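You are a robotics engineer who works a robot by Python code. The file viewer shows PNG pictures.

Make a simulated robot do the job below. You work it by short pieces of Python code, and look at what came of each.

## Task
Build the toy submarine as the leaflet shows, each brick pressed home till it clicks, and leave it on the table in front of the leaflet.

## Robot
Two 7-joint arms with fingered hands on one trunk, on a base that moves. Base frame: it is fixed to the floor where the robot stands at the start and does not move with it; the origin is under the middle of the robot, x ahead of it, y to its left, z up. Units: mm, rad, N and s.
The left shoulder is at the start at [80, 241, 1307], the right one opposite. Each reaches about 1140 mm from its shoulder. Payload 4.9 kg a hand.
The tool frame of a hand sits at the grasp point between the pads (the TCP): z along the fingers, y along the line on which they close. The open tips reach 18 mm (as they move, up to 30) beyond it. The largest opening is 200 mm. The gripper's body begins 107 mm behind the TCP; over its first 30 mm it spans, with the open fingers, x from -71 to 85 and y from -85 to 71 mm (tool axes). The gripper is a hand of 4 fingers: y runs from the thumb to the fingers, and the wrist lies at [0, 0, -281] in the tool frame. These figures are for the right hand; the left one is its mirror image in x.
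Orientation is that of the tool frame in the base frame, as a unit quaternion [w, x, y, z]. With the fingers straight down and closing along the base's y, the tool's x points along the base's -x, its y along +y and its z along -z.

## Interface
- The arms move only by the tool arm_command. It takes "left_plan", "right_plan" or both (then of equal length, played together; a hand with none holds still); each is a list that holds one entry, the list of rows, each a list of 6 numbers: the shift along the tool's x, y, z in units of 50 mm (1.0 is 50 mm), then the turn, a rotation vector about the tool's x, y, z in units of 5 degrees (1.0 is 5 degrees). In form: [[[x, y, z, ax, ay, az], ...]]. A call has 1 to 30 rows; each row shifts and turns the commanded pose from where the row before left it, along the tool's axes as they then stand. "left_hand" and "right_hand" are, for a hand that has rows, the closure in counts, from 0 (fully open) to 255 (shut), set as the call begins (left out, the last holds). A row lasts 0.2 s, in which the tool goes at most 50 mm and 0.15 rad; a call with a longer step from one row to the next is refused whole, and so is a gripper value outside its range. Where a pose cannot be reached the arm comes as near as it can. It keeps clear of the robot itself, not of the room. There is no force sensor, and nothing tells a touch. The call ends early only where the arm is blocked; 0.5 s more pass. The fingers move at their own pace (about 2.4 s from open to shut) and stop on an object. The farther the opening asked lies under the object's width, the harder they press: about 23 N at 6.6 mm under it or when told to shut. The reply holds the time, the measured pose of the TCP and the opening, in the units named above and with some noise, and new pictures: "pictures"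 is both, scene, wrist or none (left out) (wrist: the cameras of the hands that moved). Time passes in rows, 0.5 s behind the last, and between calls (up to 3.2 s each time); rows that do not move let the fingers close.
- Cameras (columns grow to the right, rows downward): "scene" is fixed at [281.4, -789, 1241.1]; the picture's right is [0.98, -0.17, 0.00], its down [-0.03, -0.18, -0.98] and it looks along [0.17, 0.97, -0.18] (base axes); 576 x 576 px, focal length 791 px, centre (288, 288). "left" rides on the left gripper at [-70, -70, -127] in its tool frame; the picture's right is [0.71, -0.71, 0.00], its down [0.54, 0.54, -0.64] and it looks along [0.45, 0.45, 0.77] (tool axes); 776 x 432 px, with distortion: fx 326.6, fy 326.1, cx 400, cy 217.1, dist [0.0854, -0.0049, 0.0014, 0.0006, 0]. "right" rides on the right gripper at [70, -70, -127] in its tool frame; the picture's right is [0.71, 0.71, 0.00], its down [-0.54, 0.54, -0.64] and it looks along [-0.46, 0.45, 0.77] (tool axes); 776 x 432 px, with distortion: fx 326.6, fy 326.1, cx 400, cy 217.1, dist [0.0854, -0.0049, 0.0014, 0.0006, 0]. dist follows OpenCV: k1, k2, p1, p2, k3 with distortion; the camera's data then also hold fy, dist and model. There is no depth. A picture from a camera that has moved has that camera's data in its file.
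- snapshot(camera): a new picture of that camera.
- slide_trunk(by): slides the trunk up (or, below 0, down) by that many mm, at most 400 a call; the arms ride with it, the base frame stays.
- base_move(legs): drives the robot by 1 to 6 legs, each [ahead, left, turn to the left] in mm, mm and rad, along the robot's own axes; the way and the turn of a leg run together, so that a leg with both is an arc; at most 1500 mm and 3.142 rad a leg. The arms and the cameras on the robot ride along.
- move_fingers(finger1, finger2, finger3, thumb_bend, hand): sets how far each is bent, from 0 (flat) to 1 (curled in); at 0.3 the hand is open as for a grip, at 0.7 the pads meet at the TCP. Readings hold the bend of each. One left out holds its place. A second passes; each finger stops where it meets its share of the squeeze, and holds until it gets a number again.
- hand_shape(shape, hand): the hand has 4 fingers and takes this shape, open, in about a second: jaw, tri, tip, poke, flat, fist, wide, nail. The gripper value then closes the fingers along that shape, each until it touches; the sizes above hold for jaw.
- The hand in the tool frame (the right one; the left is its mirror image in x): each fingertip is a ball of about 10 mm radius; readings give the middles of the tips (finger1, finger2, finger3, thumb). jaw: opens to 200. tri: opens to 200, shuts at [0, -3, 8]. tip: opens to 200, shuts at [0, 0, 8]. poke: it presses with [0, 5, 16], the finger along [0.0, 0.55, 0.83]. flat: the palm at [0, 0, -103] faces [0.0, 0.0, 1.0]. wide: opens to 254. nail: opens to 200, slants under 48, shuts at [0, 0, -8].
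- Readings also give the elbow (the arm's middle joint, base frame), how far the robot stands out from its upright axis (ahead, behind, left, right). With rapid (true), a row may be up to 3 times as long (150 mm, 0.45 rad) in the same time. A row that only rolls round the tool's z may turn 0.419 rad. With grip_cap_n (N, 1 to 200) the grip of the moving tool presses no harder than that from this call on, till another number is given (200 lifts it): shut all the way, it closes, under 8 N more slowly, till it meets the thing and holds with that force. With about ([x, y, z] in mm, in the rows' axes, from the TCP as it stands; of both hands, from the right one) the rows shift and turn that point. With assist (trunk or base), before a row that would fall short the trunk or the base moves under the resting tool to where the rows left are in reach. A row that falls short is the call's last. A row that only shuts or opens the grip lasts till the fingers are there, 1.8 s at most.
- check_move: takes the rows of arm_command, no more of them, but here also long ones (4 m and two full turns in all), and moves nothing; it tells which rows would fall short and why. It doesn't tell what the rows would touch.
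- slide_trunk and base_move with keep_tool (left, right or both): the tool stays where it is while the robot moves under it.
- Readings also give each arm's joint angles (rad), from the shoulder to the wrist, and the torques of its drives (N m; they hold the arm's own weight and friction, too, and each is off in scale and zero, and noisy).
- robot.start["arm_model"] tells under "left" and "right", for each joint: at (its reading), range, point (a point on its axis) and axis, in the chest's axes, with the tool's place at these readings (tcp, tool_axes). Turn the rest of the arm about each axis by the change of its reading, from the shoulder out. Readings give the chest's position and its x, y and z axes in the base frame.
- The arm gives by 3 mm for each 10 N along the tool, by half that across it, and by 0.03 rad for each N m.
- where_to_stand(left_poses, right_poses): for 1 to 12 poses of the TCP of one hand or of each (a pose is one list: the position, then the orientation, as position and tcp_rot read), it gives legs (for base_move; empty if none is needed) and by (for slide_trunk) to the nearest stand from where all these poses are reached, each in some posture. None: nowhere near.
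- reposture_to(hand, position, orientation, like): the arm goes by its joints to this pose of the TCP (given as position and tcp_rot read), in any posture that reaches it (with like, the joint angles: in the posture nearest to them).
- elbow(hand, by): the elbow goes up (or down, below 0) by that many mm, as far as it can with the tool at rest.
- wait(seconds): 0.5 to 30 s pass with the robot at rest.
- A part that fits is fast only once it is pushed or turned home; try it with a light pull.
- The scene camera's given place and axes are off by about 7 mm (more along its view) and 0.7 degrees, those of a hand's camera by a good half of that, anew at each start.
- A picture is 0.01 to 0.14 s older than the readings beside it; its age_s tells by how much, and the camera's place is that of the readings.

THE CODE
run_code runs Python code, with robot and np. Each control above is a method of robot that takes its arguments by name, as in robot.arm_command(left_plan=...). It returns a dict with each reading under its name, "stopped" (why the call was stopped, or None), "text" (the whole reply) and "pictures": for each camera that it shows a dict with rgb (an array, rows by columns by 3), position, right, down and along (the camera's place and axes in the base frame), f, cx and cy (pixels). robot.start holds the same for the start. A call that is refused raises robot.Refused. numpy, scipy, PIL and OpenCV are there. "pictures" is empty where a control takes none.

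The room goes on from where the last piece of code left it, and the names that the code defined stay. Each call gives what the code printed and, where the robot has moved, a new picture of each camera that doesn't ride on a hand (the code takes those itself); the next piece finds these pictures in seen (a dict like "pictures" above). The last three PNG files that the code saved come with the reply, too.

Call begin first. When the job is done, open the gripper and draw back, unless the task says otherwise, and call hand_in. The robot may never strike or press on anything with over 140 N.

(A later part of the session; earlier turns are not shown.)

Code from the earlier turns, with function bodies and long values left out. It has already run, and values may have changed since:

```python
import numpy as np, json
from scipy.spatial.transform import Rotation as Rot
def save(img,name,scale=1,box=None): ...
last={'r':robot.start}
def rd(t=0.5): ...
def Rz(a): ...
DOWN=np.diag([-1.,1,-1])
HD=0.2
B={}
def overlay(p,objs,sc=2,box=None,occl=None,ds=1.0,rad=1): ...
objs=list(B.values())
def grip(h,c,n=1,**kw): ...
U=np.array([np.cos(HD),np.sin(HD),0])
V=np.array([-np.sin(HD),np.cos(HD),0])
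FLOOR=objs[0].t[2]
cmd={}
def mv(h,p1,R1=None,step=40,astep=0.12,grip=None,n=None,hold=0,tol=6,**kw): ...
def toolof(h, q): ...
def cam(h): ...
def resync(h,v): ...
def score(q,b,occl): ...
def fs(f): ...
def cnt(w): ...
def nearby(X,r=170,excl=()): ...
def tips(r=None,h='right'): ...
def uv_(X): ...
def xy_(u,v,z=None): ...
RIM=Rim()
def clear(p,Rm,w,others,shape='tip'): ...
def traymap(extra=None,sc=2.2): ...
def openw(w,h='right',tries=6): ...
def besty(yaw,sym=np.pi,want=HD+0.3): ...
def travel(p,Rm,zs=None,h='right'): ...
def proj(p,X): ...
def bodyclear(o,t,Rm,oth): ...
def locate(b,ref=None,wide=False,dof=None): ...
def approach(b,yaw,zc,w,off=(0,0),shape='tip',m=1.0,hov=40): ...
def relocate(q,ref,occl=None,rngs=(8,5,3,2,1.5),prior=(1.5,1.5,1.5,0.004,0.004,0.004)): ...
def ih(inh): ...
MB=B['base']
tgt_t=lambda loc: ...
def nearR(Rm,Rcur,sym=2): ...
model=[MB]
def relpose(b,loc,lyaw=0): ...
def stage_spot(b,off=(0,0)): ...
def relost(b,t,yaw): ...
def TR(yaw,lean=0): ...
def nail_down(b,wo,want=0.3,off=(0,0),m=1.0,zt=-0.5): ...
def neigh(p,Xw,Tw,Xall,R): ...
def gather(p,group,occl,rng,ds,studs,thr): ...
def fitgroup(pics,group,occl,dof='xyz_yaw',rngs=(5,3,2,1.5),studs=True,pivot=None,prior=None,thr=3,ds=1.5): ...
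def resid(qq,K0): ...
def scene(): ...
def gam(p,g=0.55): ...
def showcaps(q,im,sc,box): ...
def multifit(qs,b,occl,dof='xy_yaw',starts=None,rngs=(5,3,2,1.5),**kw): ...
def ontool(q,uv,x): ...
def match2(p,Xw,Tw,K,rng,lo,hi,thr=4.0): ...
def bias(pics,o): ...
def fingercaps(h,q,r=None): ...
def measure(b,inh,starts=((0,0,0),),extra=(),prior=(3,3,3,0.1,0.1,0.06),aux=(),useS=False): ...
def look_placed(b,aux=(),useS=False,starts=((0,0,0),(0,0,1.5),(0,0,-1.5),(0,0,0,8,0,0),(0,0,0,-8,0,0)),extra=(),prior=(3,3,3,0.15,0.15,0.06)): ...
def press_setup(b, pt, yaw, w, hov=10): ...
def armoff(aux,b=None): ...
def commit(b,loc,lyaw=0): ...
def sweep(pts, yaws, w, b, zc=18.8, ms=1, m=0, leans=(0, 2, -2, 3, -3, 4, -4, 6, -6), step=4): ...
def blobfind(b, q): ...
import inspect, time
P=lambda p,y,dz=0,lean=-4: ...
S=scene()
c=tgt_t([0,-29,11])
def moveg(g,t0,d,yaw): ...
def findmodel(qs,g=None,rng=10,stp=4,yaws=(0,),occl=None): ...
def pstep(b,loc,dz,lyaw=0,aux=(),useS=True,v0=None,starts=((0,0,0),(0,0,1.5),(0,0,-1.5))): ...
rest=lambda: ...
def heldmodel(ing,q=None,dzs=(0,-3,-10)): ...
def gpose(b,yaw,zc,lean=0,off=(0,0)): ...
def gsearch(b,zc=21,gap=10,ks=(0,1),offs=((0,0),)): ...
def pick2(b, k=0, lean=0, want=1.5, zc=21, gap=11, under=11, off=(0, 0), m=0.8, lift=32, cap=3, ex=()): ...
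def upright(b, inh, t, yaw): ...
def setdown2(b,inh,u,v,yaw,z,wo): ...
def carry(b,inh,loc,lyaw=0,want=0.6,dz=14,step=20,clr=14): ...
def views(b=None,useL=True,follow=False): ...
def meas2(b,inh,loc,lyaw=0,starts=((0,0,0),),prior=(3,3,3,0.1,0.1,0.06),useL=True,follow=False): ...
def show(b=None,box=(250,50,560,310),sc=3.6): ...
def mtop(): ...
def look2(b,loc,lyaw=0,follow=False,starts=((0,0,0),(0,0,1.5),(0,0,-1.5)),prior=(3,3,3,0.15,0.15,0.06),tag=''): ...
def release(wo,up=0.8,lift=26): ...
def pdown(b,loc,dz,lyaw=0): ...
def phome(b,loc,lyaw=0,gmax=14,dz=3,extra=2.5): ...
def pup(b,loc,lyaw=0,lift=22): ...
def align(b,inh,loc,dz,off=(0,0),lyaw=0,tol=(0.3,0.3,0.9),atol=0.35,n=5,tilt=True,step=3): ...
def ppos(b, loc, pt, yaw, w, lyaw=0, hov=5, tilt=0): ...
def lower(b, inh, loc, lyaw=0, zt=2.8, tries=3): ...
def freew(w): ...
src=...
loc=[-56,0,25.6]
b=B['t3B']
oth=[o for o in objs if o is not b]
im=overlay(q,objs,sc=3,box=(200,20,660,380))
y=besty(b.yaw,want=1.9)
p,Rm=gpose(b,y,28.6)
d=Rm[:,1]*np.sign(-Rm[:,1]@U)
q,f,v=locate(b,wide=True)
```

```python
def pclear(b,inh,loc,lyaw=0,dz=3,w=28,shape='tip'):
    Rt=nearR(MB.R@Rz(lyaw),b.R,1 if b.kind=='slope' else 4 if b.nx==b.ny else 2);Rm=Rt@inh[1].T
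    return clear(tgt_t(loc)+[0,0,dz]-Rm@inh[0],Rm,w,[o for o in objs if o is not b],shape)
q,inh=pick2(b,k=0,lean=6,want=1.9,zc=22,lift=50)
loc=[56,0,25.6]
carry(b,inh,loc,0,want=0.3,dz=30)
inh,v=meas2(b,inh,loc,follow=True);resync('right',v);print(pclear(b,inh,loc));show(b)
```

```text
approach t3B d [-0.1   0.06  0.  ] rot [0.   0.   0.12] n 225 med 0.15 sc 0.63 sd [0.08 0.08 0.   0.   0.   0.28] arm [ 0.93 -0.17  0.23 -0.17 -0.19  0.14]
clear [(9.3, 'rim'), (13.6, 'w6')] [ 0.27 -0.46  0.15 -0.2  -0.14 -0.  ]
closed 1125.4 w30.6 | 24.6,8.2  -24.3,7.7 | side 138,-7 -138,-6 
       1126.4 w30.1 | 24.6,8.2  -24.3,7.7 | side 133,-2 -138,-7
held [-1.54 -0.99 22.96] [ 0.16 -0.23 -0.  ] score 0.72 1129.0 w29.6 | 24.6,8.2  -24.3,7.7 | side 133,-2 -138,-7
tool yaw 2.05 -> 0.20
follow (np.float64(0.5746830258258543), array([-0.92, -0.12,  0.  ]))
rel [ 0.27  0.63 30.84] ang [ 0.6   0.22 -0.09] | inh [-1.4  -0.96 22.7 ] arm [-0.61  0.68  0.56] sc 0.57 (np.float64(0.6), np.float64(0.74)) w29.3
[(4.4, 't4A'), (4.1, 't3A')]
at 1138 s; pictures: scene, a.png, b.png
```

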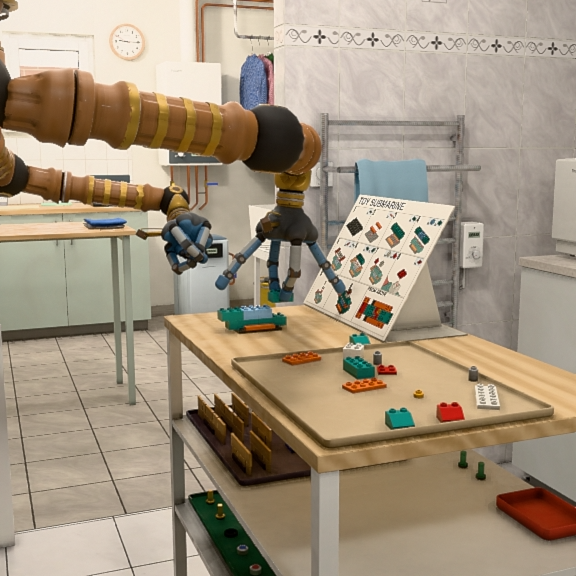

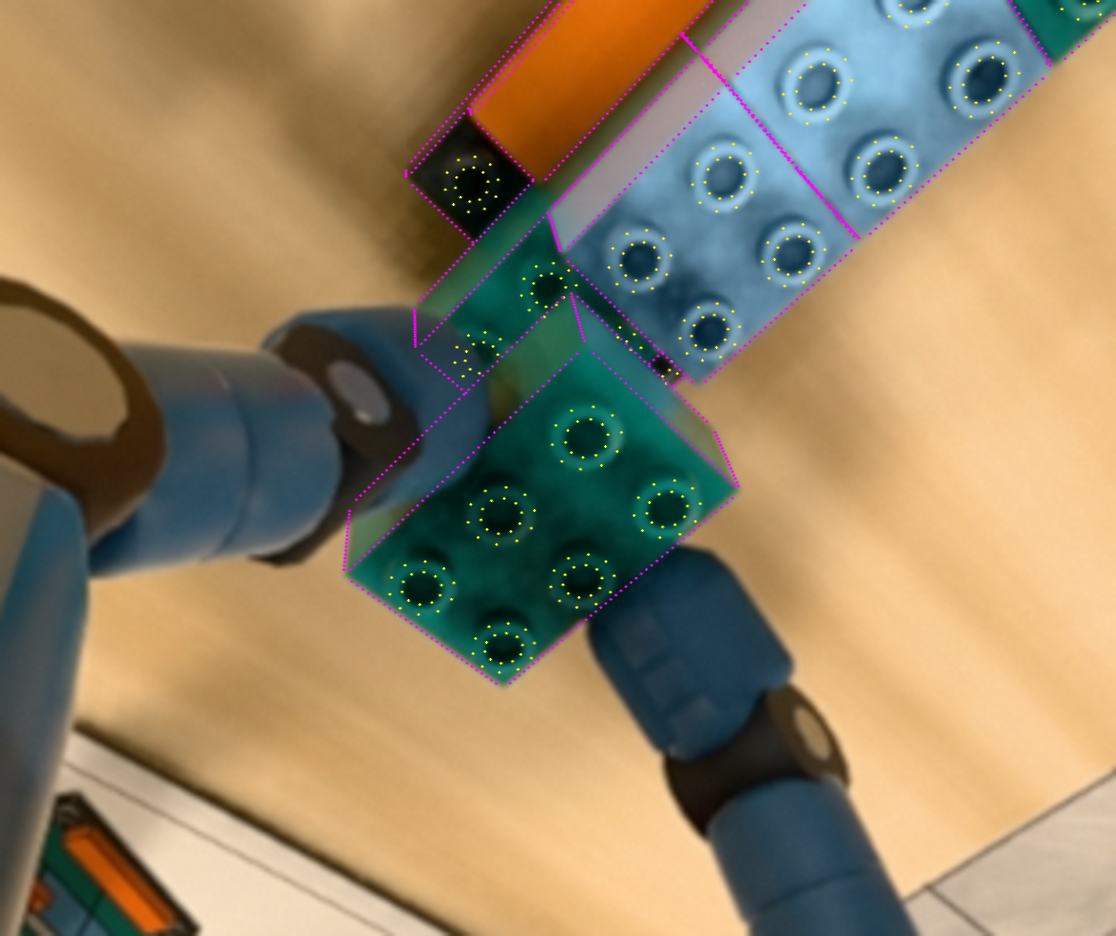

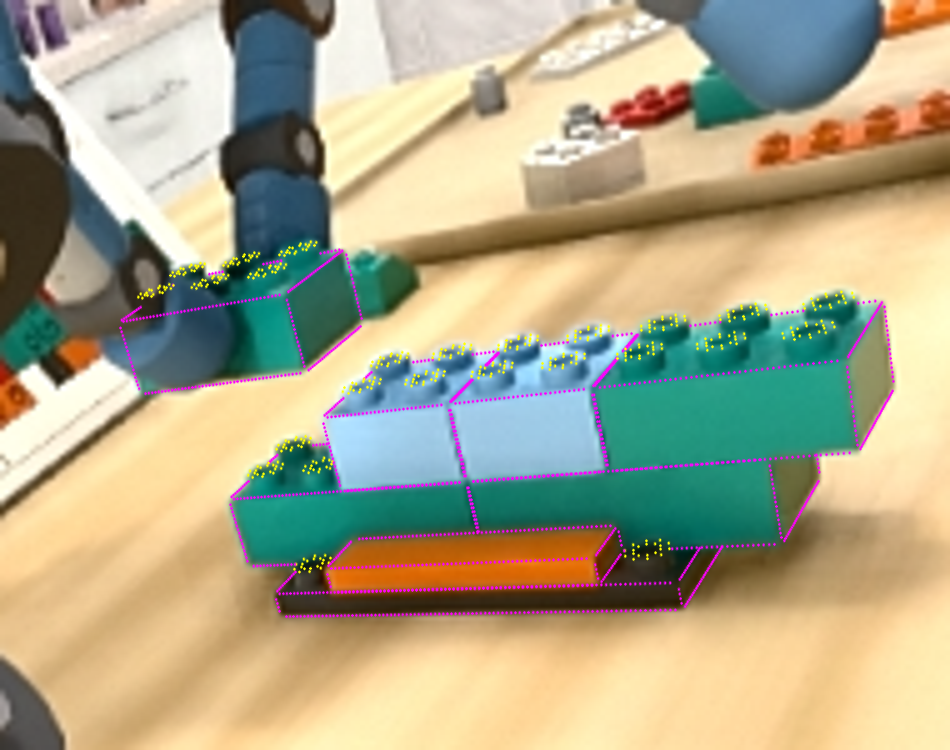

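```python
def ppos(b,loc,pt,yaw,w,lyaw=0,hov=5,tilt=0,lean=0):
    # pt: the point (model axes) under the middle of the two tips, at the height where their undersides touch
    Rm=TR(yaw,lean)@Rot.from_euler('x',tilt,degrees=True).as_matrix();G=lambda h:tgt_t(pt)+[0,0,9.3+h]-Rm@[0,0,8]
    p0,R0=cmd['right'];zs=max(p0[2],G(14)[2])
    if zs>p0[2]+1: mv('right',[p0[0],p0[1],zs],step=10)
    mv('right',[G(0)[0],G(0)[1],zs],Rm,step=20)
    if last['r']['right_shape']!='tip': last['r']=robot.hand_shape(shape='tip',hand='right')
    freew(w);mv('right',G(hov+4),step=8);v=look2(b,loc,lyaw,follow=True,tag='over');resync('right',v)
    mv('right',G(hov),Rm,step=3);v=look2(b,loc,lyaw,tag='near');resync('right',v*[1,1,1,0,0,0]);mv('right',G(1),Rm,step=2)
inh=align(b,inh,loc,24,off=(2,0),n=1)
inh=align(b,inh,loc,5.8,off=(1.8,0),tol=(0.8,0.5,0.8),atol=0.5,n=3)
inh=align(b,inh,loc,5.2,off=(0.15,0),tol=(0.45,0.45,0.8),atol=0.6,n=3,step=1.2)
inh,ok=lower(b,inh,loc,zt=2.4);print(ok)
if ok:
    mv('right',cmd['right'][0]+[0,0,0.4]);grip('right',cnt(36),2);rd();look2(b,loc,starts=((0,0,0),(0,0,0,0,8,0),(0,0,0,0,-8,0)))
show(b)
print(TR(HD,3)@[-116,0,6],TR(HD,3)@[116,0,6])
```

```text
rel [ 2.07 -0.17 25.03] ang [ 0.11 -0.2  -0.06] | inh [-1.49 -0.86 22.78] arm [ 0.03 -0.23  1.12] sc 0.55 (np.float64(0.62), np.float64(0.71)) w29.3
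rel [1.97 0.35 5.66] ang [-0.09  0.11  0.09] | inh [-1.39 -0.91 22.75] arm [ 0.15  0.43 -0.18] sc 0.57 (np.float64(0.66), np.float64(0.74)) w29.3
rel [ 0.62 -0.25  5.29] ang [ 0.06 -0.08  0.12] | inh [-1.35 -0.87 22.78] arm [ 0.47 -0.19  0.12] sc 0.55 (np.float64(0.6), np.float64(0.73)) w29.3
rel [0.04 0.22 4.87] ang [-0.07 -0.17 -0.14] | inh [-1.37 -0.9  22.8 ] arm [-0.2   0.2  -0.31] sc 0.55 (np.float64(0.61), np.float64(0.72)) w29.3
rel [ 0.09 -0.1   3.6 ] ang [ 0.07  0.12 -0.14] | inh [-1.3  -0.81 22.7 ] arm [ 0.16 -0.14  1.09] sc 0.53 (np.float64(0.61), np.float64(0.73)) w29.3
True
 tcp 51.9 give [0.15 0.   0.64] rel [ 0.1  -0.09  3.59] ang [ 0.05  0.25 -0.17] sc 0.53 (np.float64(0.59), np.float64(0.72)) 1146.1 w35.7 | 26.7,8.1  -26.7,7.8 
[113.22  22.95 -12.06] [-113.84  -23.08    0.08]
at 1146 s; pictures: scene, a.png, b.png
```

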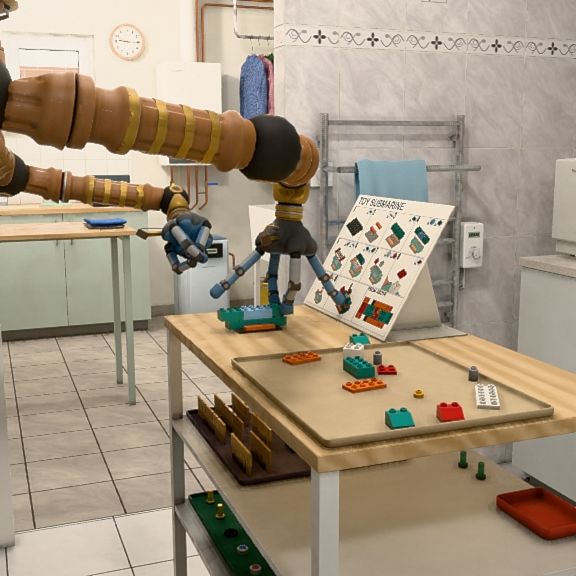

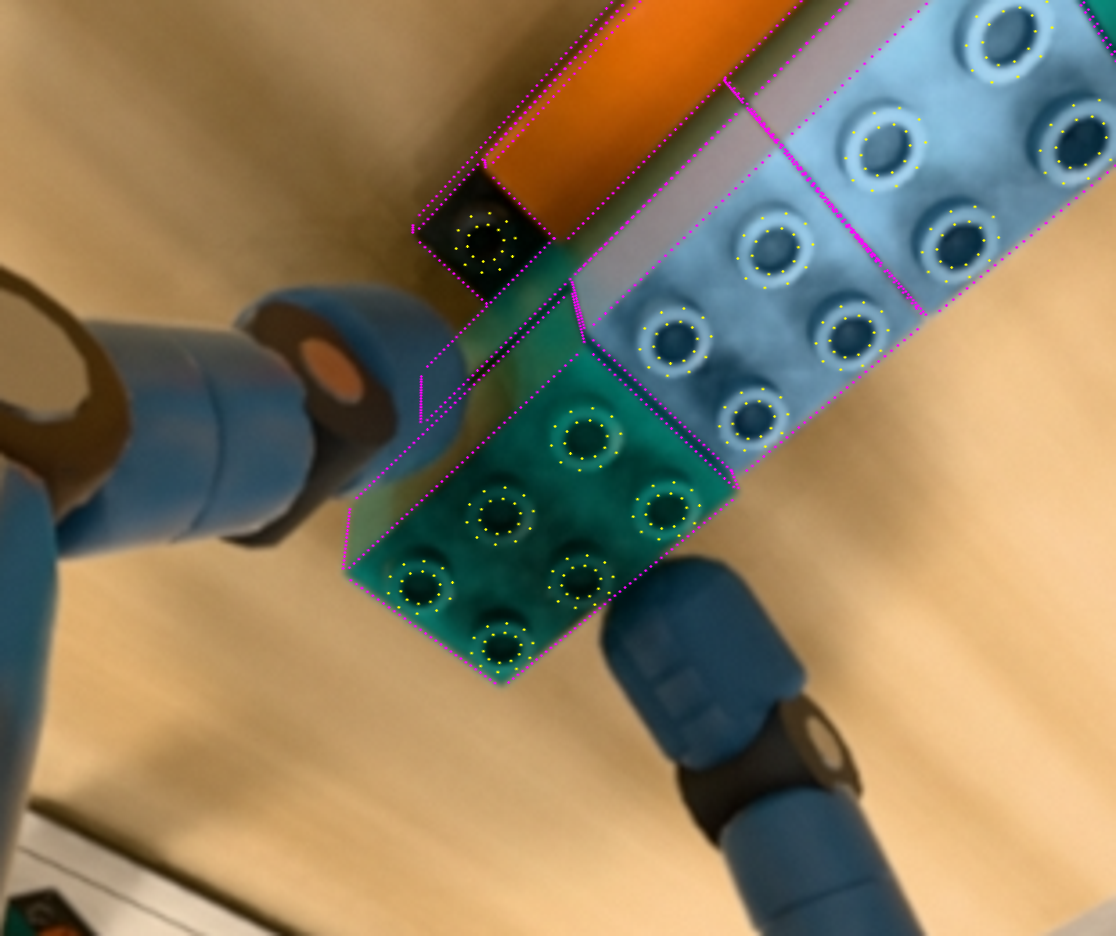

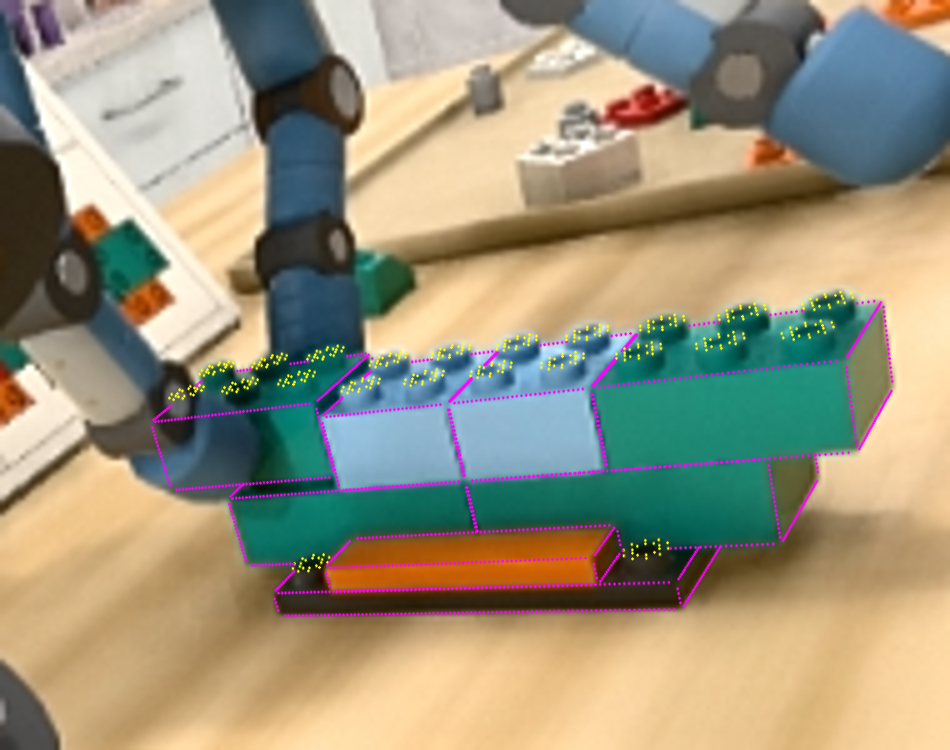

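```python
release(43,up=0.1,lift=30)
ppos(b,loc,[46,0,25.6+3.4+19.2+3.5],HD,0,lean=2.5)
pdown(b,loc,3)
if phome(b,loc,gmax=9,dz=2.5,extra=2): pup(b,loc);commit(b,loc)
show(b);save(traymap(sc=2.0),'c.png')
```

```text
follow (np.float64(0.6367598825759713), array([-0.55, -0.24,  0.  ]))
over tcp 78.6 give [-0.43  0.02  0.59] rel [0.2  0.13 3.59] ang [ 0.3  -0.05 -0.21] sc 0.56 (np.float64(0.66), np.float64(0.74)) 1158.0 w0.2 | 6.8,7.5  -7.5,7.5 
near tcp 74.0 give [ 0.13  0.48 -0.04] rel [-0.81  0.17  3.57] ang [ 0.38 -1.18 -0.5 ] sc 0.50 (np.float64(0.66), np.float64(0.74)) 1163.2 w0.2 | 6.8,7.5  -7.5,7.5 
press tcp 69.5 give [-0.22 -0.17  2.49] rel [-0.28  0.17  3.23] ang [ 0.83 -2.33 -0.81] sc 0.52 (np.float64(0.65), np.float64(0.73)) 1169.5 w0.2 | 6.8,7.5  -7.5,7.5 
press tcp 69.0 give [-0.01 -0.27  4.51] rel [-0.28  0.27  2.79] ang [ 1.29 -1.98 -0.62] sc 0.52 (np.float64(0.65), np.float64(0.72)) 1170.4 w0.2 | 6.5,7.3  -7.5,7.5 
press tcp 66.7 give [ 0.15 -0.24  4.75] rel [ 0.07 -0.34  0.59] ang [-0.47 -1.5  -0.44] sc 0.52 (np.float64(0.65), np.float64(0.71)) 1171.3 w0.2 | 6.5,7.3  -7.5,7.5 
press tcp 66.4 give [ 0.69 -0.2   6.93] rel [-0.17 -0.2  -0.06] ang [-0.24 -0.37 -0.44] sc 0.52 (np.float64(0.67), np.float64(0.69)) 1172.2 w0.2 | 6.5,7.3  -7.5,7.5 
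press tcp 66.4 give [ 0.74 -0.17  8.9 ] rel [-0.17 -0.24 -0.09] ang [-0.36 -0.38 -0.45] sc 0.52 (np.float64(0.65), np.float64(0.7)) 1172.9 w0.2 | 6.5,7.3  -7.5,7.5 
follow (np.float64(0.5898770819354133), array([ 0.96, -1.33,  0.  ]))
free tcp 92.7 give [ 1.57 -2.28  1.32] rel [-0.2  -0.07  0.03] ang [ 0.1  -0.29 -0.23] sc 0.53 (np.float64(0.66), np.float64(0.72)) 1175.5 w0.2 | 7.3,8.6  -7.5,7.5
at 1176 s; pictures: scene, a.png, b.png, c.png
```

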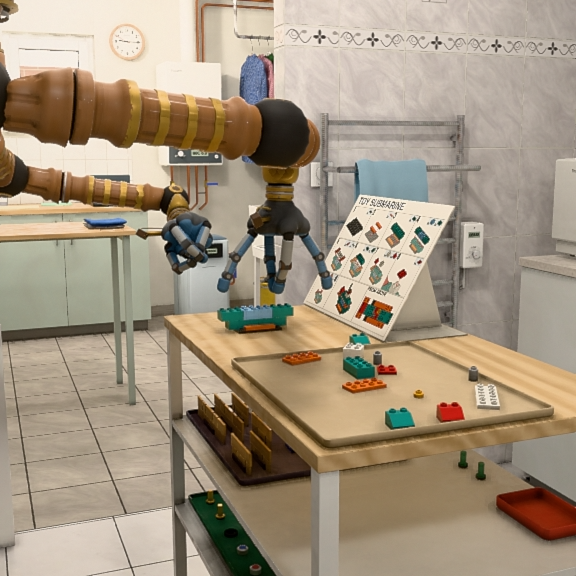

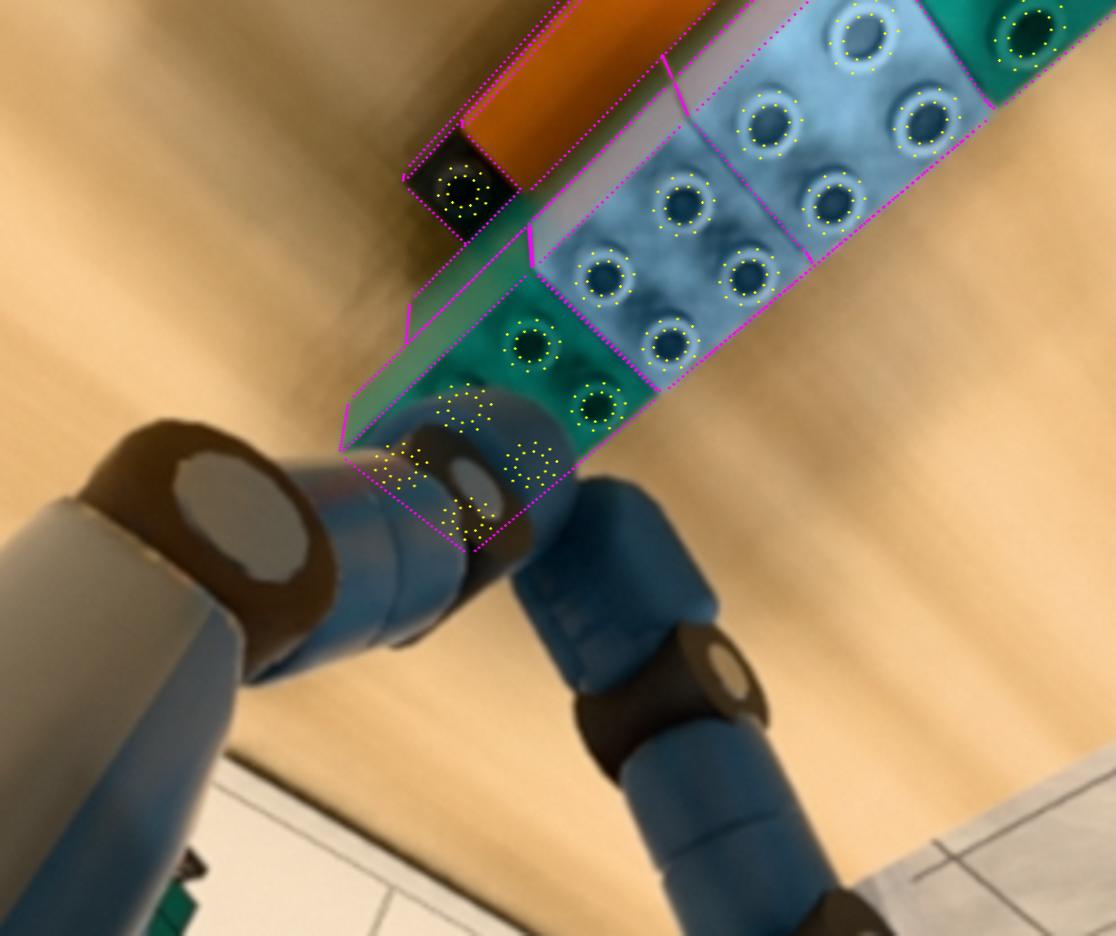

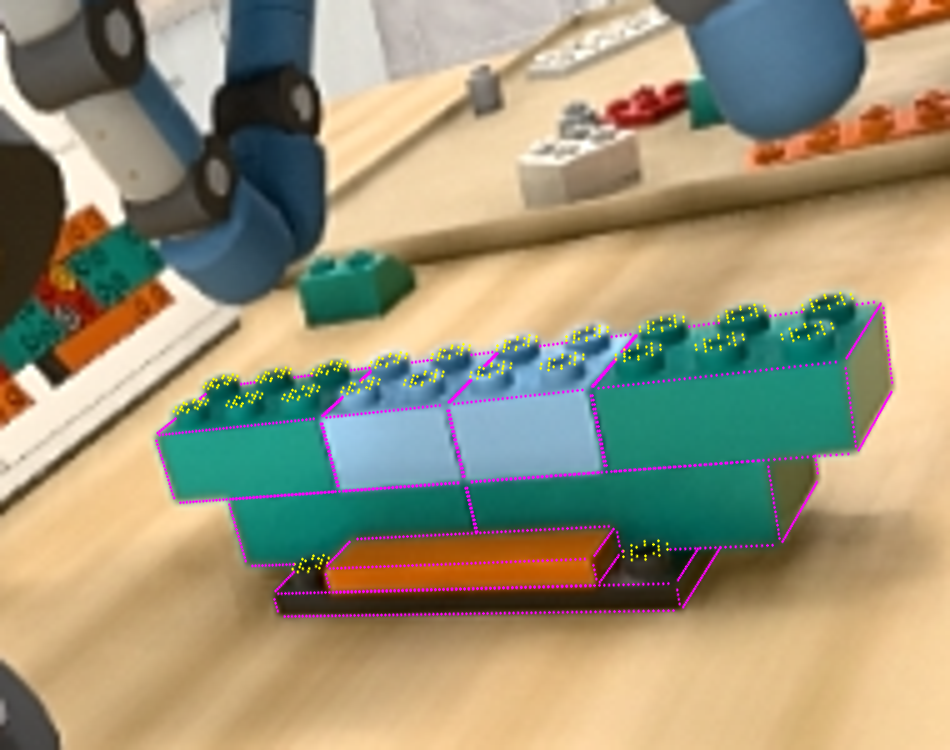

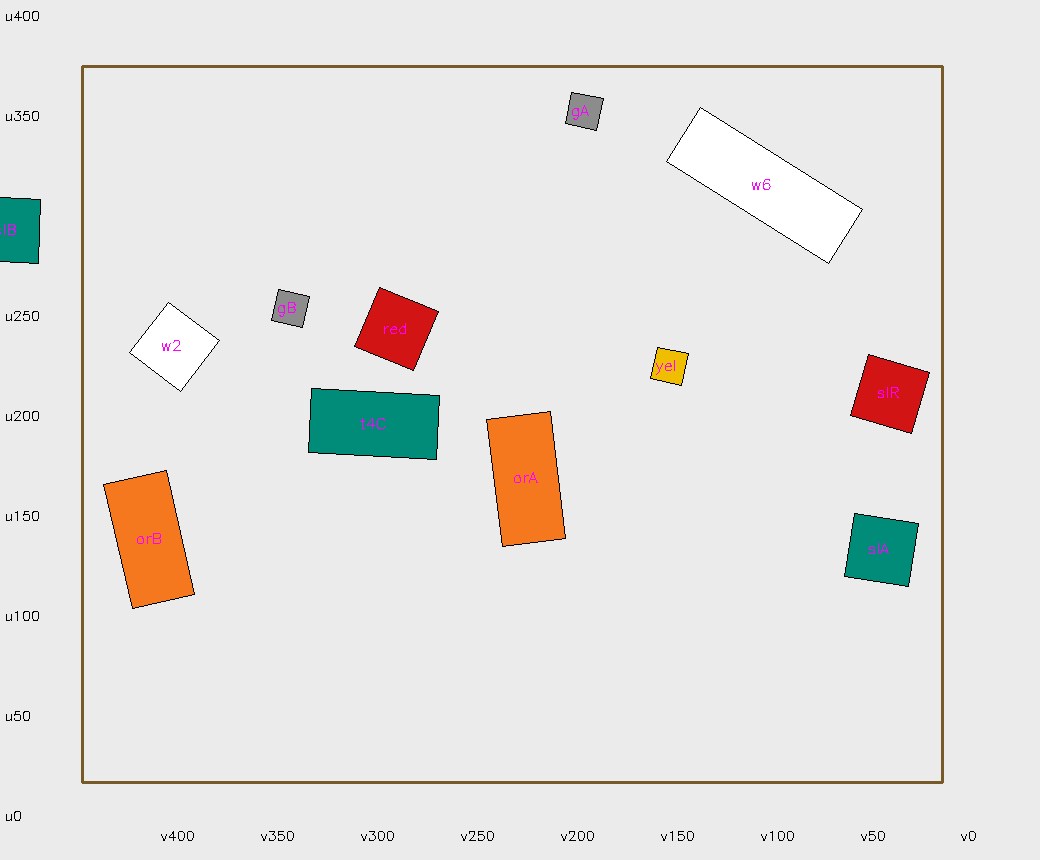

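```python
for n in ('orA','orB','w6','red'):
    b=B[n];oth=[o for o in objs if o is not b]
    print(n,uv_(b.t),'%.0f'%np.degrees(b.yaw-HD),[clear(b.t+b.R@[dx,0,-0.5],b.R@DOWN,42,oth,'nail') for dx in (0,)])
b=B['red'];print(clear(b.t+[0,0,-0.5],b.R@Rz(np.pi/2)@DOWN,42,[o for o in objs if o is not b],'nail'))
```

```text
orA [170.61 216.97] 7 [[(3.1, 't4C'), (-2.6, 'rim')]]
orB [140.25 405.47] 13 [[(-9.4, 'rim'), (-12.0, 'rim')]]
w6 [317.19  97.69] 58 [[(-0.5, 'rim'), (-8.1, 'rim')]]
red [245.48 281.6 ] 157 [[(-6.7, 'gB'), (-11.0, 'rim')]]
[(-12.0, 't4C'), (8.7, 'rim')]
at 1176 s; pictures: none, as the robot has not moved
```

```python
def stations(b,dus,dvs,das,w=42,top=6,mmin=5,k=0):
    oth=[o for o in objs if o is not b and o not in model];u0,v0=uv_(b.t);res=[]
    for du in dus:
        for dv in dvs:
            for da in das:
                t=xy_(u0+du,v0+dv,FLOOR);Rb=Rz(b.yaw+np.radians(da))
                c=clear(t+[0,0,-0.5],Rb@Rz(k*np.pi/2)@DOWN,w,oth,'nail');m=min(c[0][0],c[1][0])
                if m>=mmin: res.append((np.hypot(du,dv)+abs(da)*0.8,du,dv,da,c))
    for r in sorted(res,key=lambda r:r[0])[:top]: print(b.name,r[1:])
stations(B['orA'],range(-10,41,5),range(-30,11,5),(0,-5,5))
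stations(B['w6'],range(-60,11,10),range(-20,61,10),(0,-15,15,30))
```

```text
orA (10, -20, 5, [(5.6, 't4C'), (9.5, 'rim')])
orA (10, -25, 5, [(6.5, 't4C'), (9.6, 'rim')])
orA (10, -30, 5, [(8.7, 't4C'), (9.6, 'rim')])
orA (15, -30, 5, [(5.6, 't4C'), (14.6, 'rim')])
w6 (-20, 0, 15, [(12.0, 'rim'), (8.3, 'rim')])
w6 (-20, -10, 15, [(11.9, 'rim'), (5.1, 'gA')])
w6 (-30, 0, 15, [(14.7, 'yel'), (8.4, 'rim')])
w6 (-30, -10, 15, [(20.3, 'rim'), (13.8, 'gA')])
w6 (-20, 0, 30, [(9.8, 'rim'), (13.2, 'rim')])
w6 (-20, -10, 30, [(9.7, 'rim'), (23.2, 'rim')])
at 1176 s; pictures: none, as the robot has not moved
```

```python
def slide(b,k,u,v,da=0,want=0.5,zc=18.5,gap=10,under=12,ms=0.5,m=1.0,leans=(0,2,-2,3,-3,4,-4,5,-5,6,-6,7,-7)):
    W=(b.ny if k==0 else b.nx)*16;oth=[o for o in objs if o is not b];dk=besty(b.yaw+k*np.pi/2,want=want-np.radians(da)/2)-b.yaw
    t1=xy_(u,v,FLOOR);y1=b.yaw+np.radians(da)
    P=lambda t,y,ln,dz=0:(t+[0,0,zc-8+dz]-TR(y+dk,ln)@[0,0,8],TR(y+dk,ln))
    path=[(b.t+(t1-b.t)*s,b.yaw+(y1-b.yaw)*s) for s in np.linspace(0,1,11)];best=None
    for ln in leans:
        cs=[clear(*P(t,y,ln),W+(gap if i in(0,10) else -under),oth) for i,(t,y) in enumerate(path)];s=min(c[1][0] for c in cs)
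        if best is None or s>best[0]: best=(s,ln,cs)
        if s>=3: break
    s,ln,cs=best;pin=min(c[0] for c in cs);bc=min(bodyclear(b,t,Rz(y),oth) for t,y in path[1:]);print('lean',ln,'side',min(c[1] for c in cs),'pinch',pin,'body %.1f'%bc)
    if s<ms or pin[0]<m or bc<1.5: raise RuntimeError('no room')
    travel(*P(b.t,b.yaw,ln,38),zs=max(cmd['right'][0][2],FLOOR+(85 if uv_(cmd['right'][0])[1]<450 else 0),mtop()+38 if uv_(cmd['right'][0])[1]>450 else 0))
    if last['r']['right_shape']!='tip': last['r']=robot.hand_shape(shape='tip',hand='right')
    freew(W+gap);q,f,v_=locate(b);resync('right',v_);print(fs(f),v_)
    mv('right',*P(b.t,b.yaw,ln,14),step=12);q,f,v_=locate(b);resync('right',v_*[1,1,1,0,0,0])
    mv('right',*P(b.t,b.yaw,ln,5),step=6);mv('right',*P(b.t,b.yaw,ln),step=3)
    grip('right',cnt(W-under),2,grip_cap_n=2);rd();print(tips())
    mv('right',*P(t1,y1,ln),step=4,astep=0.05);print(tips())
    openw(W+gap);mv('right',cmd['right'][0]+[0,0,40],step=10)
    b.t=t1;b.R=Rz(y1);q,f,v_=locate(b,wide=True);print('after',f['score'],uv_(b.t),np.degrees(b.yaw-HD));save(overlay(q,objs,sc=1.8),'a.png')
b=B['orA'];slide(b,0,184,191,5,want=0.3)
print(clear(b.t+[0,0,-0.5],b.R@DOWN,42,[o for o in objs if o is not b],'nail'))
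```

```text
lean 0 side (11.1, 'rim') pinch (3.3, 't4C') body 26.3
d [ 0.3  -0.09  0.  ] rot [0.   0.   0.07] n 213 med 0.18 sc 0.62 sd [0.1  0.08 0.   0.   0.   0.24] [ 2.87  0.07 -0.57  0.18 -0.02  0.29]
1189.5 w23.4 | 22.1,7.9  -20.0,8.0 | side 136,-6 -141,-8
1191.6 w23.4 | 21.1,6.7  -19.1,7.4 | side 136,-6 -141,-8
after 0.6268695845354232 [183.43 189.87] 12.060635034754476
[(5.3, 't4C'), (12.4, 'rim')]
at 1195 s; pictures: scene, a.png
```

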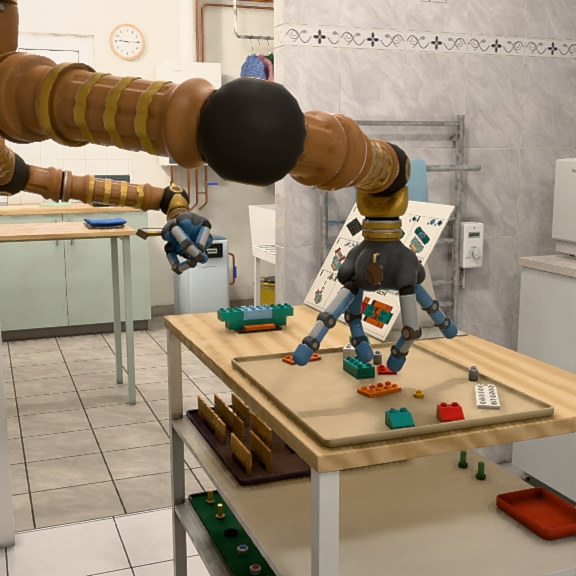

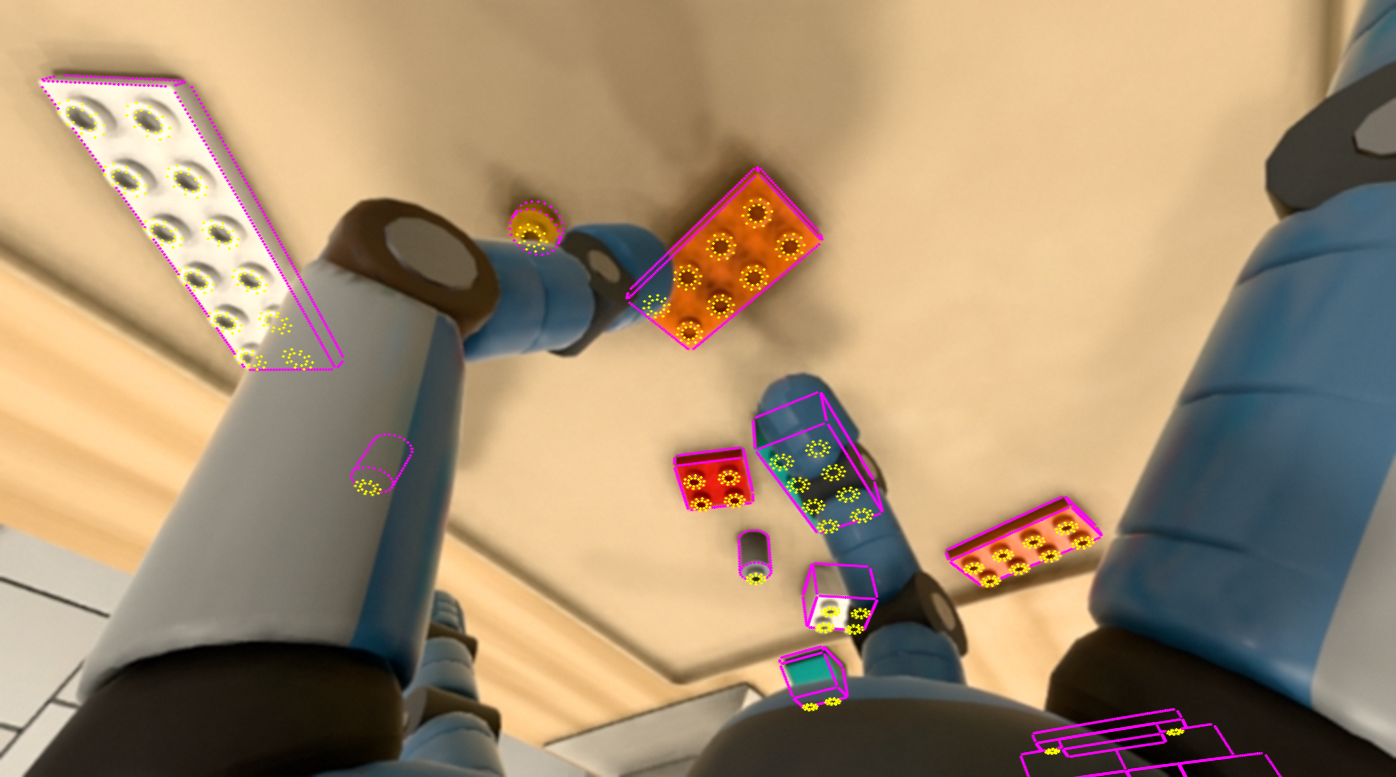

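```python
def nailfit(b,inh,ys=(0,-3,3),zs=(0,3,6,10),rolls=(0,),ref=None):
    q=cam('right');ref=ref if ref is not None else nearby(cmd['right'][0],260,[b]);
    if len(ref)>=2: q,f0=relocate(q,ref,[o for o in objs if o is not b])
    tp,tR=toolof('right',q);res=[]
    for y in ys:
        for z in zs:
            for roll in rolls:
                b.t=tp+tR@(np.array([inh[0][0],y,z]));b.R=tR@Rot.from_euler('x',roll,degrees=True).as_matrix()@inh[1]
                try: f=fitgroup([q],[b],[b],'all',prior=(5,5,5,0.3,0.2,0.1),rngs=(6,4,2.5,1.5,1.5))
                except np.linalg.LinAlgError: continue
                res.append((score(q,b,[b]),b.t.copy(),b.R.copy()))
    res.sort(key=lambda x:-x[0]);s,b.t,b.R=res[0];inh=(tR.T@(b.t-tp),tR.T@b.R)
    print('sc %.2f'%s,ih(inh),'over floor %.1f'%(b.t[2]-FLOOR),tips());return q,inh,s
pg,Rg,ref,inh0=nail_down(b,41)
grip('right',cnt(24),2,grip_cap_n=4);print(tips());rd();print(tips());rd();print(tips())
q,inh,s=nailfit(b,inh0,zs=(-3,0))
mv('right',pg+[0,0,10],step=5)
q,inh,s=nailfit(b,inh0)
save(overlay(q,[b],sc=4,box=(280,90,540,300)),'a.png')
S=scene();c=proj(S,[b.t])[0];save(S,'b.png',8,(int(c[0])-50,int(c[1])-45,int(c[0])+50,int(c[1])+30))
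```

```text
Traceback (most recent call last):
  File "code155", line 15, in <module>
    pg,Rg,ref,inh0=nail_down(b,41)
                   ~~~~~~~~~^^^^^^
  File "code76", line 3, in nail_down
    pg,Rg,ref=approach(b,besty(b.yaw,want=want),0,wo,shape='nail',hov=55,off=off,m=m)
              ~~~~~~~~^^^^^^^^^^^^^^^^^^^^^^^^^^^^^^^^^^^^^^^^^^^^^^^^^^^^^^^^^^^^^^^
  File "code55", line 7, in approach
    openw(w);ref=nearby(b.t,220,[b])
    ~~~~~^^^
  File "code43", line 8, in openw
    raise RuntimeError('opening '+tips())
RuntimeError: opening 1205.7 w43.4 | 27.7,-8.3  -31.9,-8.5 | side 137,-6 -138,-6
at 1206 s; pictures: scene
```

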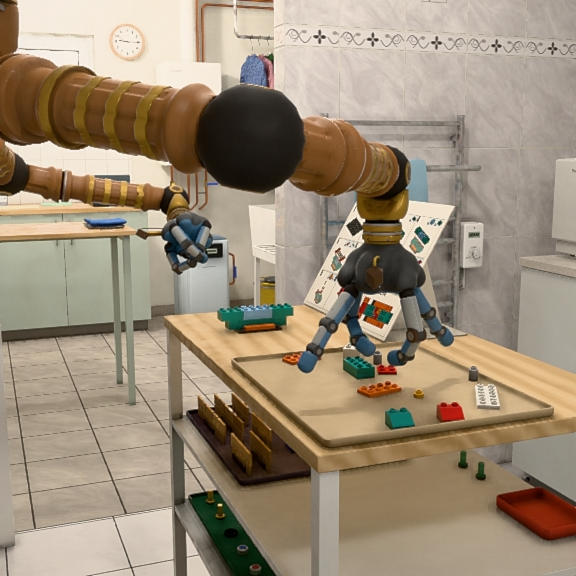

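```python
exec(inspect.getsource(approach).replace("openw(w);ref","freew(w);ref"))
exec(src.replace("openw(wo);ref","freew(wo);ref"))
pg,Rg,ref,inh0=nail_down(b,41)
grip('right',cnt(24),2,grip_cap_n=4);print(tips());rd();print(tips());rd();print(tips())
q,inh,s=nailfit(b,inh0,zs=(-3,0))
mv('right',pg+[0,0,10],step=5)
q,inh,s=nailfit(b,inh0)
save(overlay(q,[b],sc=4,box=(280,90,540,300)),'a.png')
S=scene();c=proj(S,[b.t])[0];save(S,'b.png',8,(int(c[0])-50,int(c[1])-45,int(c[0])+50,int(c[1])+30))
```

```text
approach orA d [ 0.06 -0.03  0.  ] rot [0.   0.   0.01] n 210 med 0.20 sc 0.61 sd [0.1  0.08 0.   0.   0.   0.23] arm [ 0.51  0.34 -0.55 -0.04  0.08 -0.12]
clear [(5.8, 't4C'), (12.5, 'rim')]
down [ 0.51  0.25  0.18 -0.1  -0.21 -0.2 ] [ 0.71 -0.08 -0.33] [0.18 0.15 0.22] 1215.9 w41.0 | 29.2,-8.0  -29.9,-8.0 | side 146,-14 -143,-10
1216.8 w29.5 | 22.3,-8.1  -23.2,-8.9 | side 141,-9 -139,-7
1217.3 w28.4 | 22.3,-8.1  -23.2,-8.9 | side 137,-6 -137,-5
1217.8 w28.4 | 22.3,-8.1  -21.8,-8.9 | side 135,-5 -134,-5
sc 0.40 [-1.53  0.2   3.51] [1.98 1.1  0.85] over floor -2.1 1217.8 w28.4 | 22.3,-8.1  -21.8,-8.9 | side 135,-5 -134,-5
sc 0.57 [ 0.33 -0.89  1.89] [ 0.62 -0.49 -0.27] over floor 7.7 1218.9 w28.4 | 22.3,-8.1  -21.8,-8.9 | side 126,0 -127,2
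at 1219 s; pictures: scene, a.png, b.png
```

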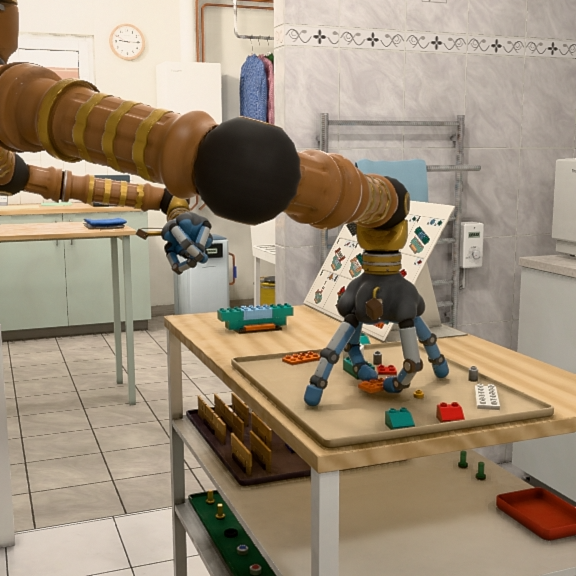

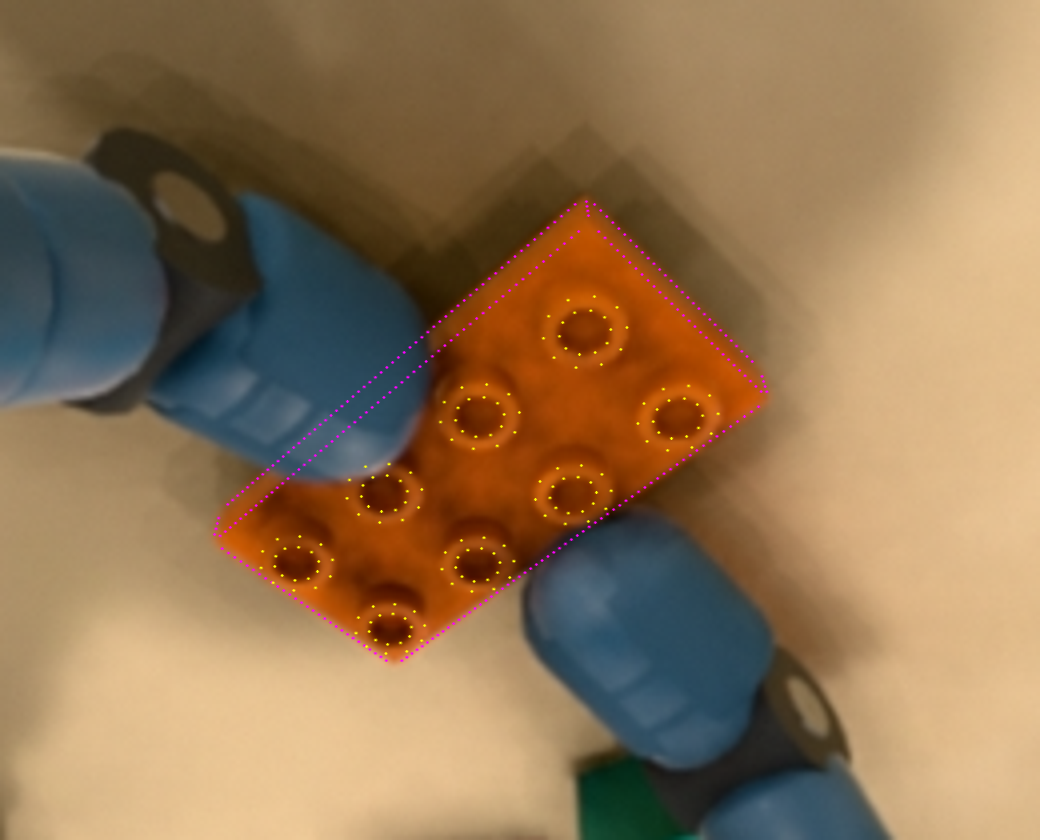

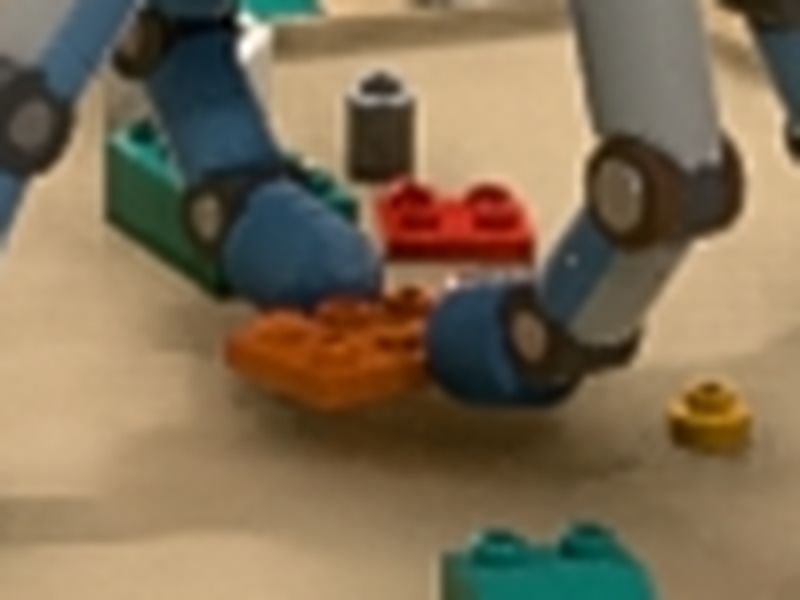

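```python
mv('right',pg+[0,0,45],step=6)
q,inh,s=nailfit(b,inh,ys=(inh[0][1],),zs=(2,4))
loc=[48,0,44.8];ly=np.pi/2
carry(b,inh,loc,ly,want=1.5,dz=14,step=16)
inh,v=meas2(b,inh,loc,ly,follow=True,starts=((0,0,0),(0,0,2)));resync('right',v);print(pclear(b,inh,loc,ly,w=25,shape='nail'),tips());show(b)
```

```text
sc 0.68 [ 0.46 -0.8   1.86] [ 0.28 -0.07 -0.11] over floor 43.5 1220.6 w28.2 | 22.3,-8.1  -21.8,-8.9 | side 126,0 -127,2
tool yaw 0.41 -> 1.77
follow (np.float64(0.4971624551750666), array([1.09, 1.76, 0.  ]))
rel [ 1.55 -2.49 13.37] ang [-0.69 -1.75 -0.58] | inh [ 0.59 -1.53  1.75] arm [ 2.38 -0.51 -0.76] sc 0.58 (np.float64(0.51), np.float64(0.7)) w26.7
[(-1.7, 't3B'), (79.1, 'base')] 1230.3 w26.7 | 22.1,-8.3  -21.8,-8.9 | side 126,0 -127,2
at 1230 s; pictures: scene, a.png, b.png
```

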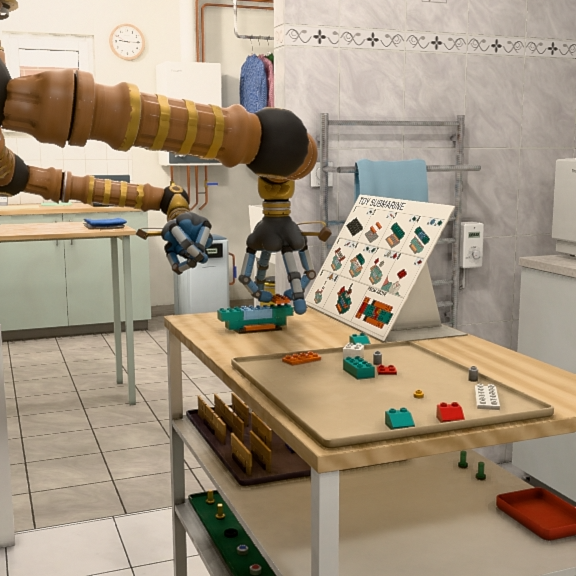

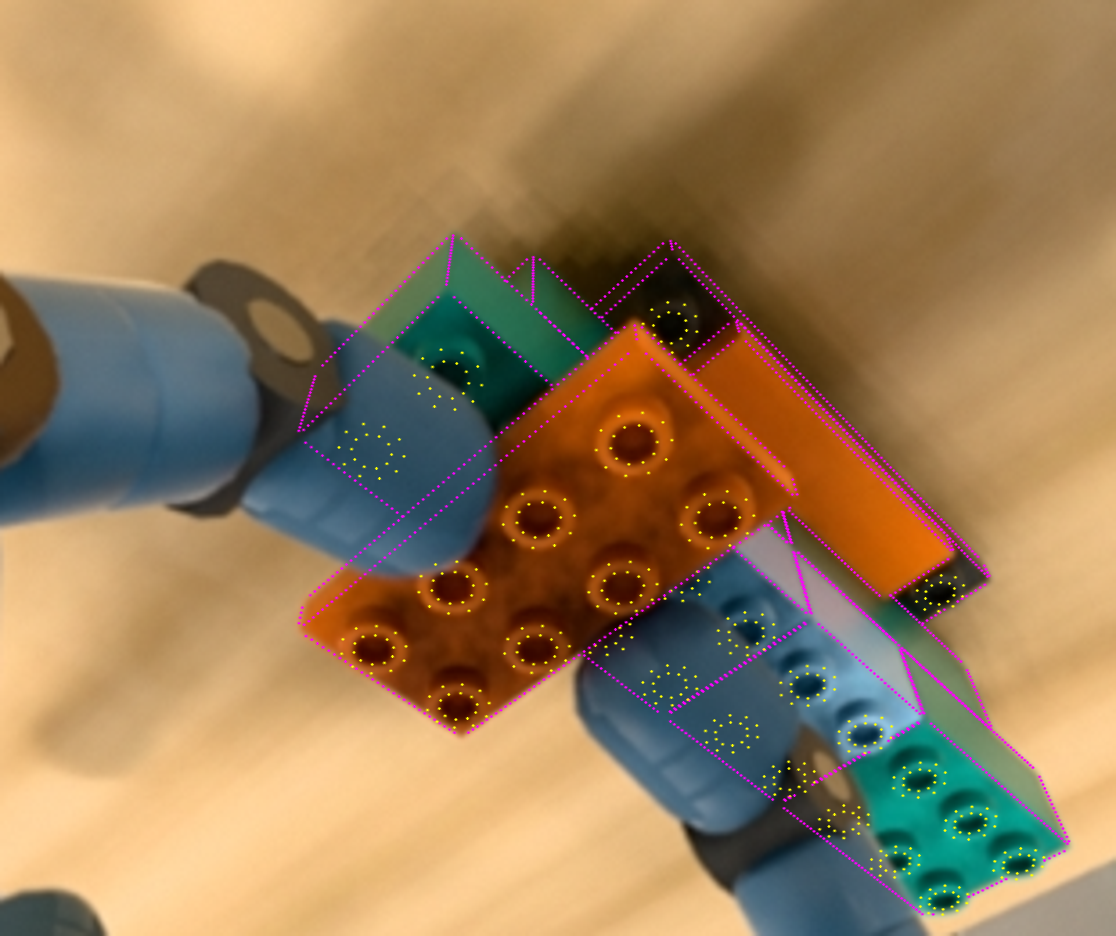

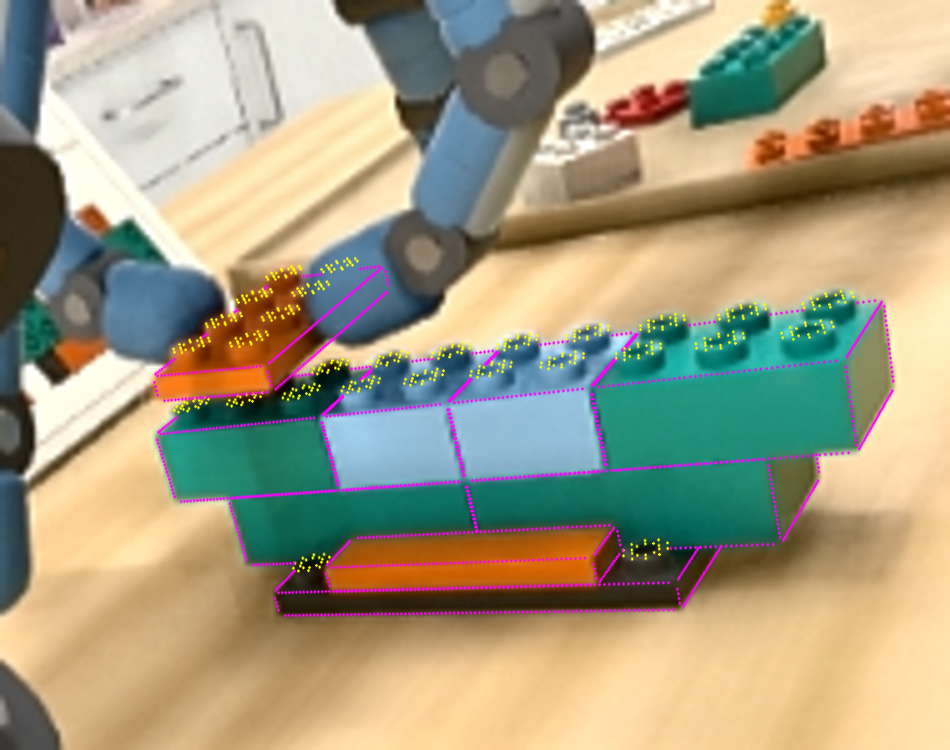

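```python
inh=align(b,inh,loc,8,lyaw=ly,n=1)
inh=align(b,inh,loc,5.6,lyaw=ly,tol=(0.35,0.35,0.8),atol=0.5,n=4,step=1.5)
d,a=relpose(b,loc,ly);mv('right',cmd['right'][0]+MB.R@[-d[0],-d[1],0]-[0,0,d[2]-3.2],step=1.2);inh,v=meas2(b,inh,loc,ly);print(tips());show(b)
```

```text
rel [0.05 1.1  7.96] ang [ 0.1   0.05 -0.14] | inh [ 0.54 -1.48  1.82] arm [-0.1   1.06  0.03] sc 0.59 (np.float64(0.51), np.float64(0.68)) w26.7
rel [-0.21 -0.23  5.83] ang [-0.07 -0.15  0.41] | inh [ 0.58 -1.52  1.76] arm [-0.21 -0.25  0.16] sc 0.61 (np.float64(0.53), np.float64(0.7)) w26.6
rel [ 0.2  -0.14  3.82] ang [-0.46  3.94  0.06] | inh [ 0.73 -2.02  1.85] arm [-0.29 -0.03  0.72] sc 0.62 (np.float64(0.54), np.float64(0.69)) w26.2
1233.4 w26.2 | 22.8,-9.0  -23.1,-7.8 | side 126,0 -127,2
at 1233 s; pictures: scene, a.png, b.png
```

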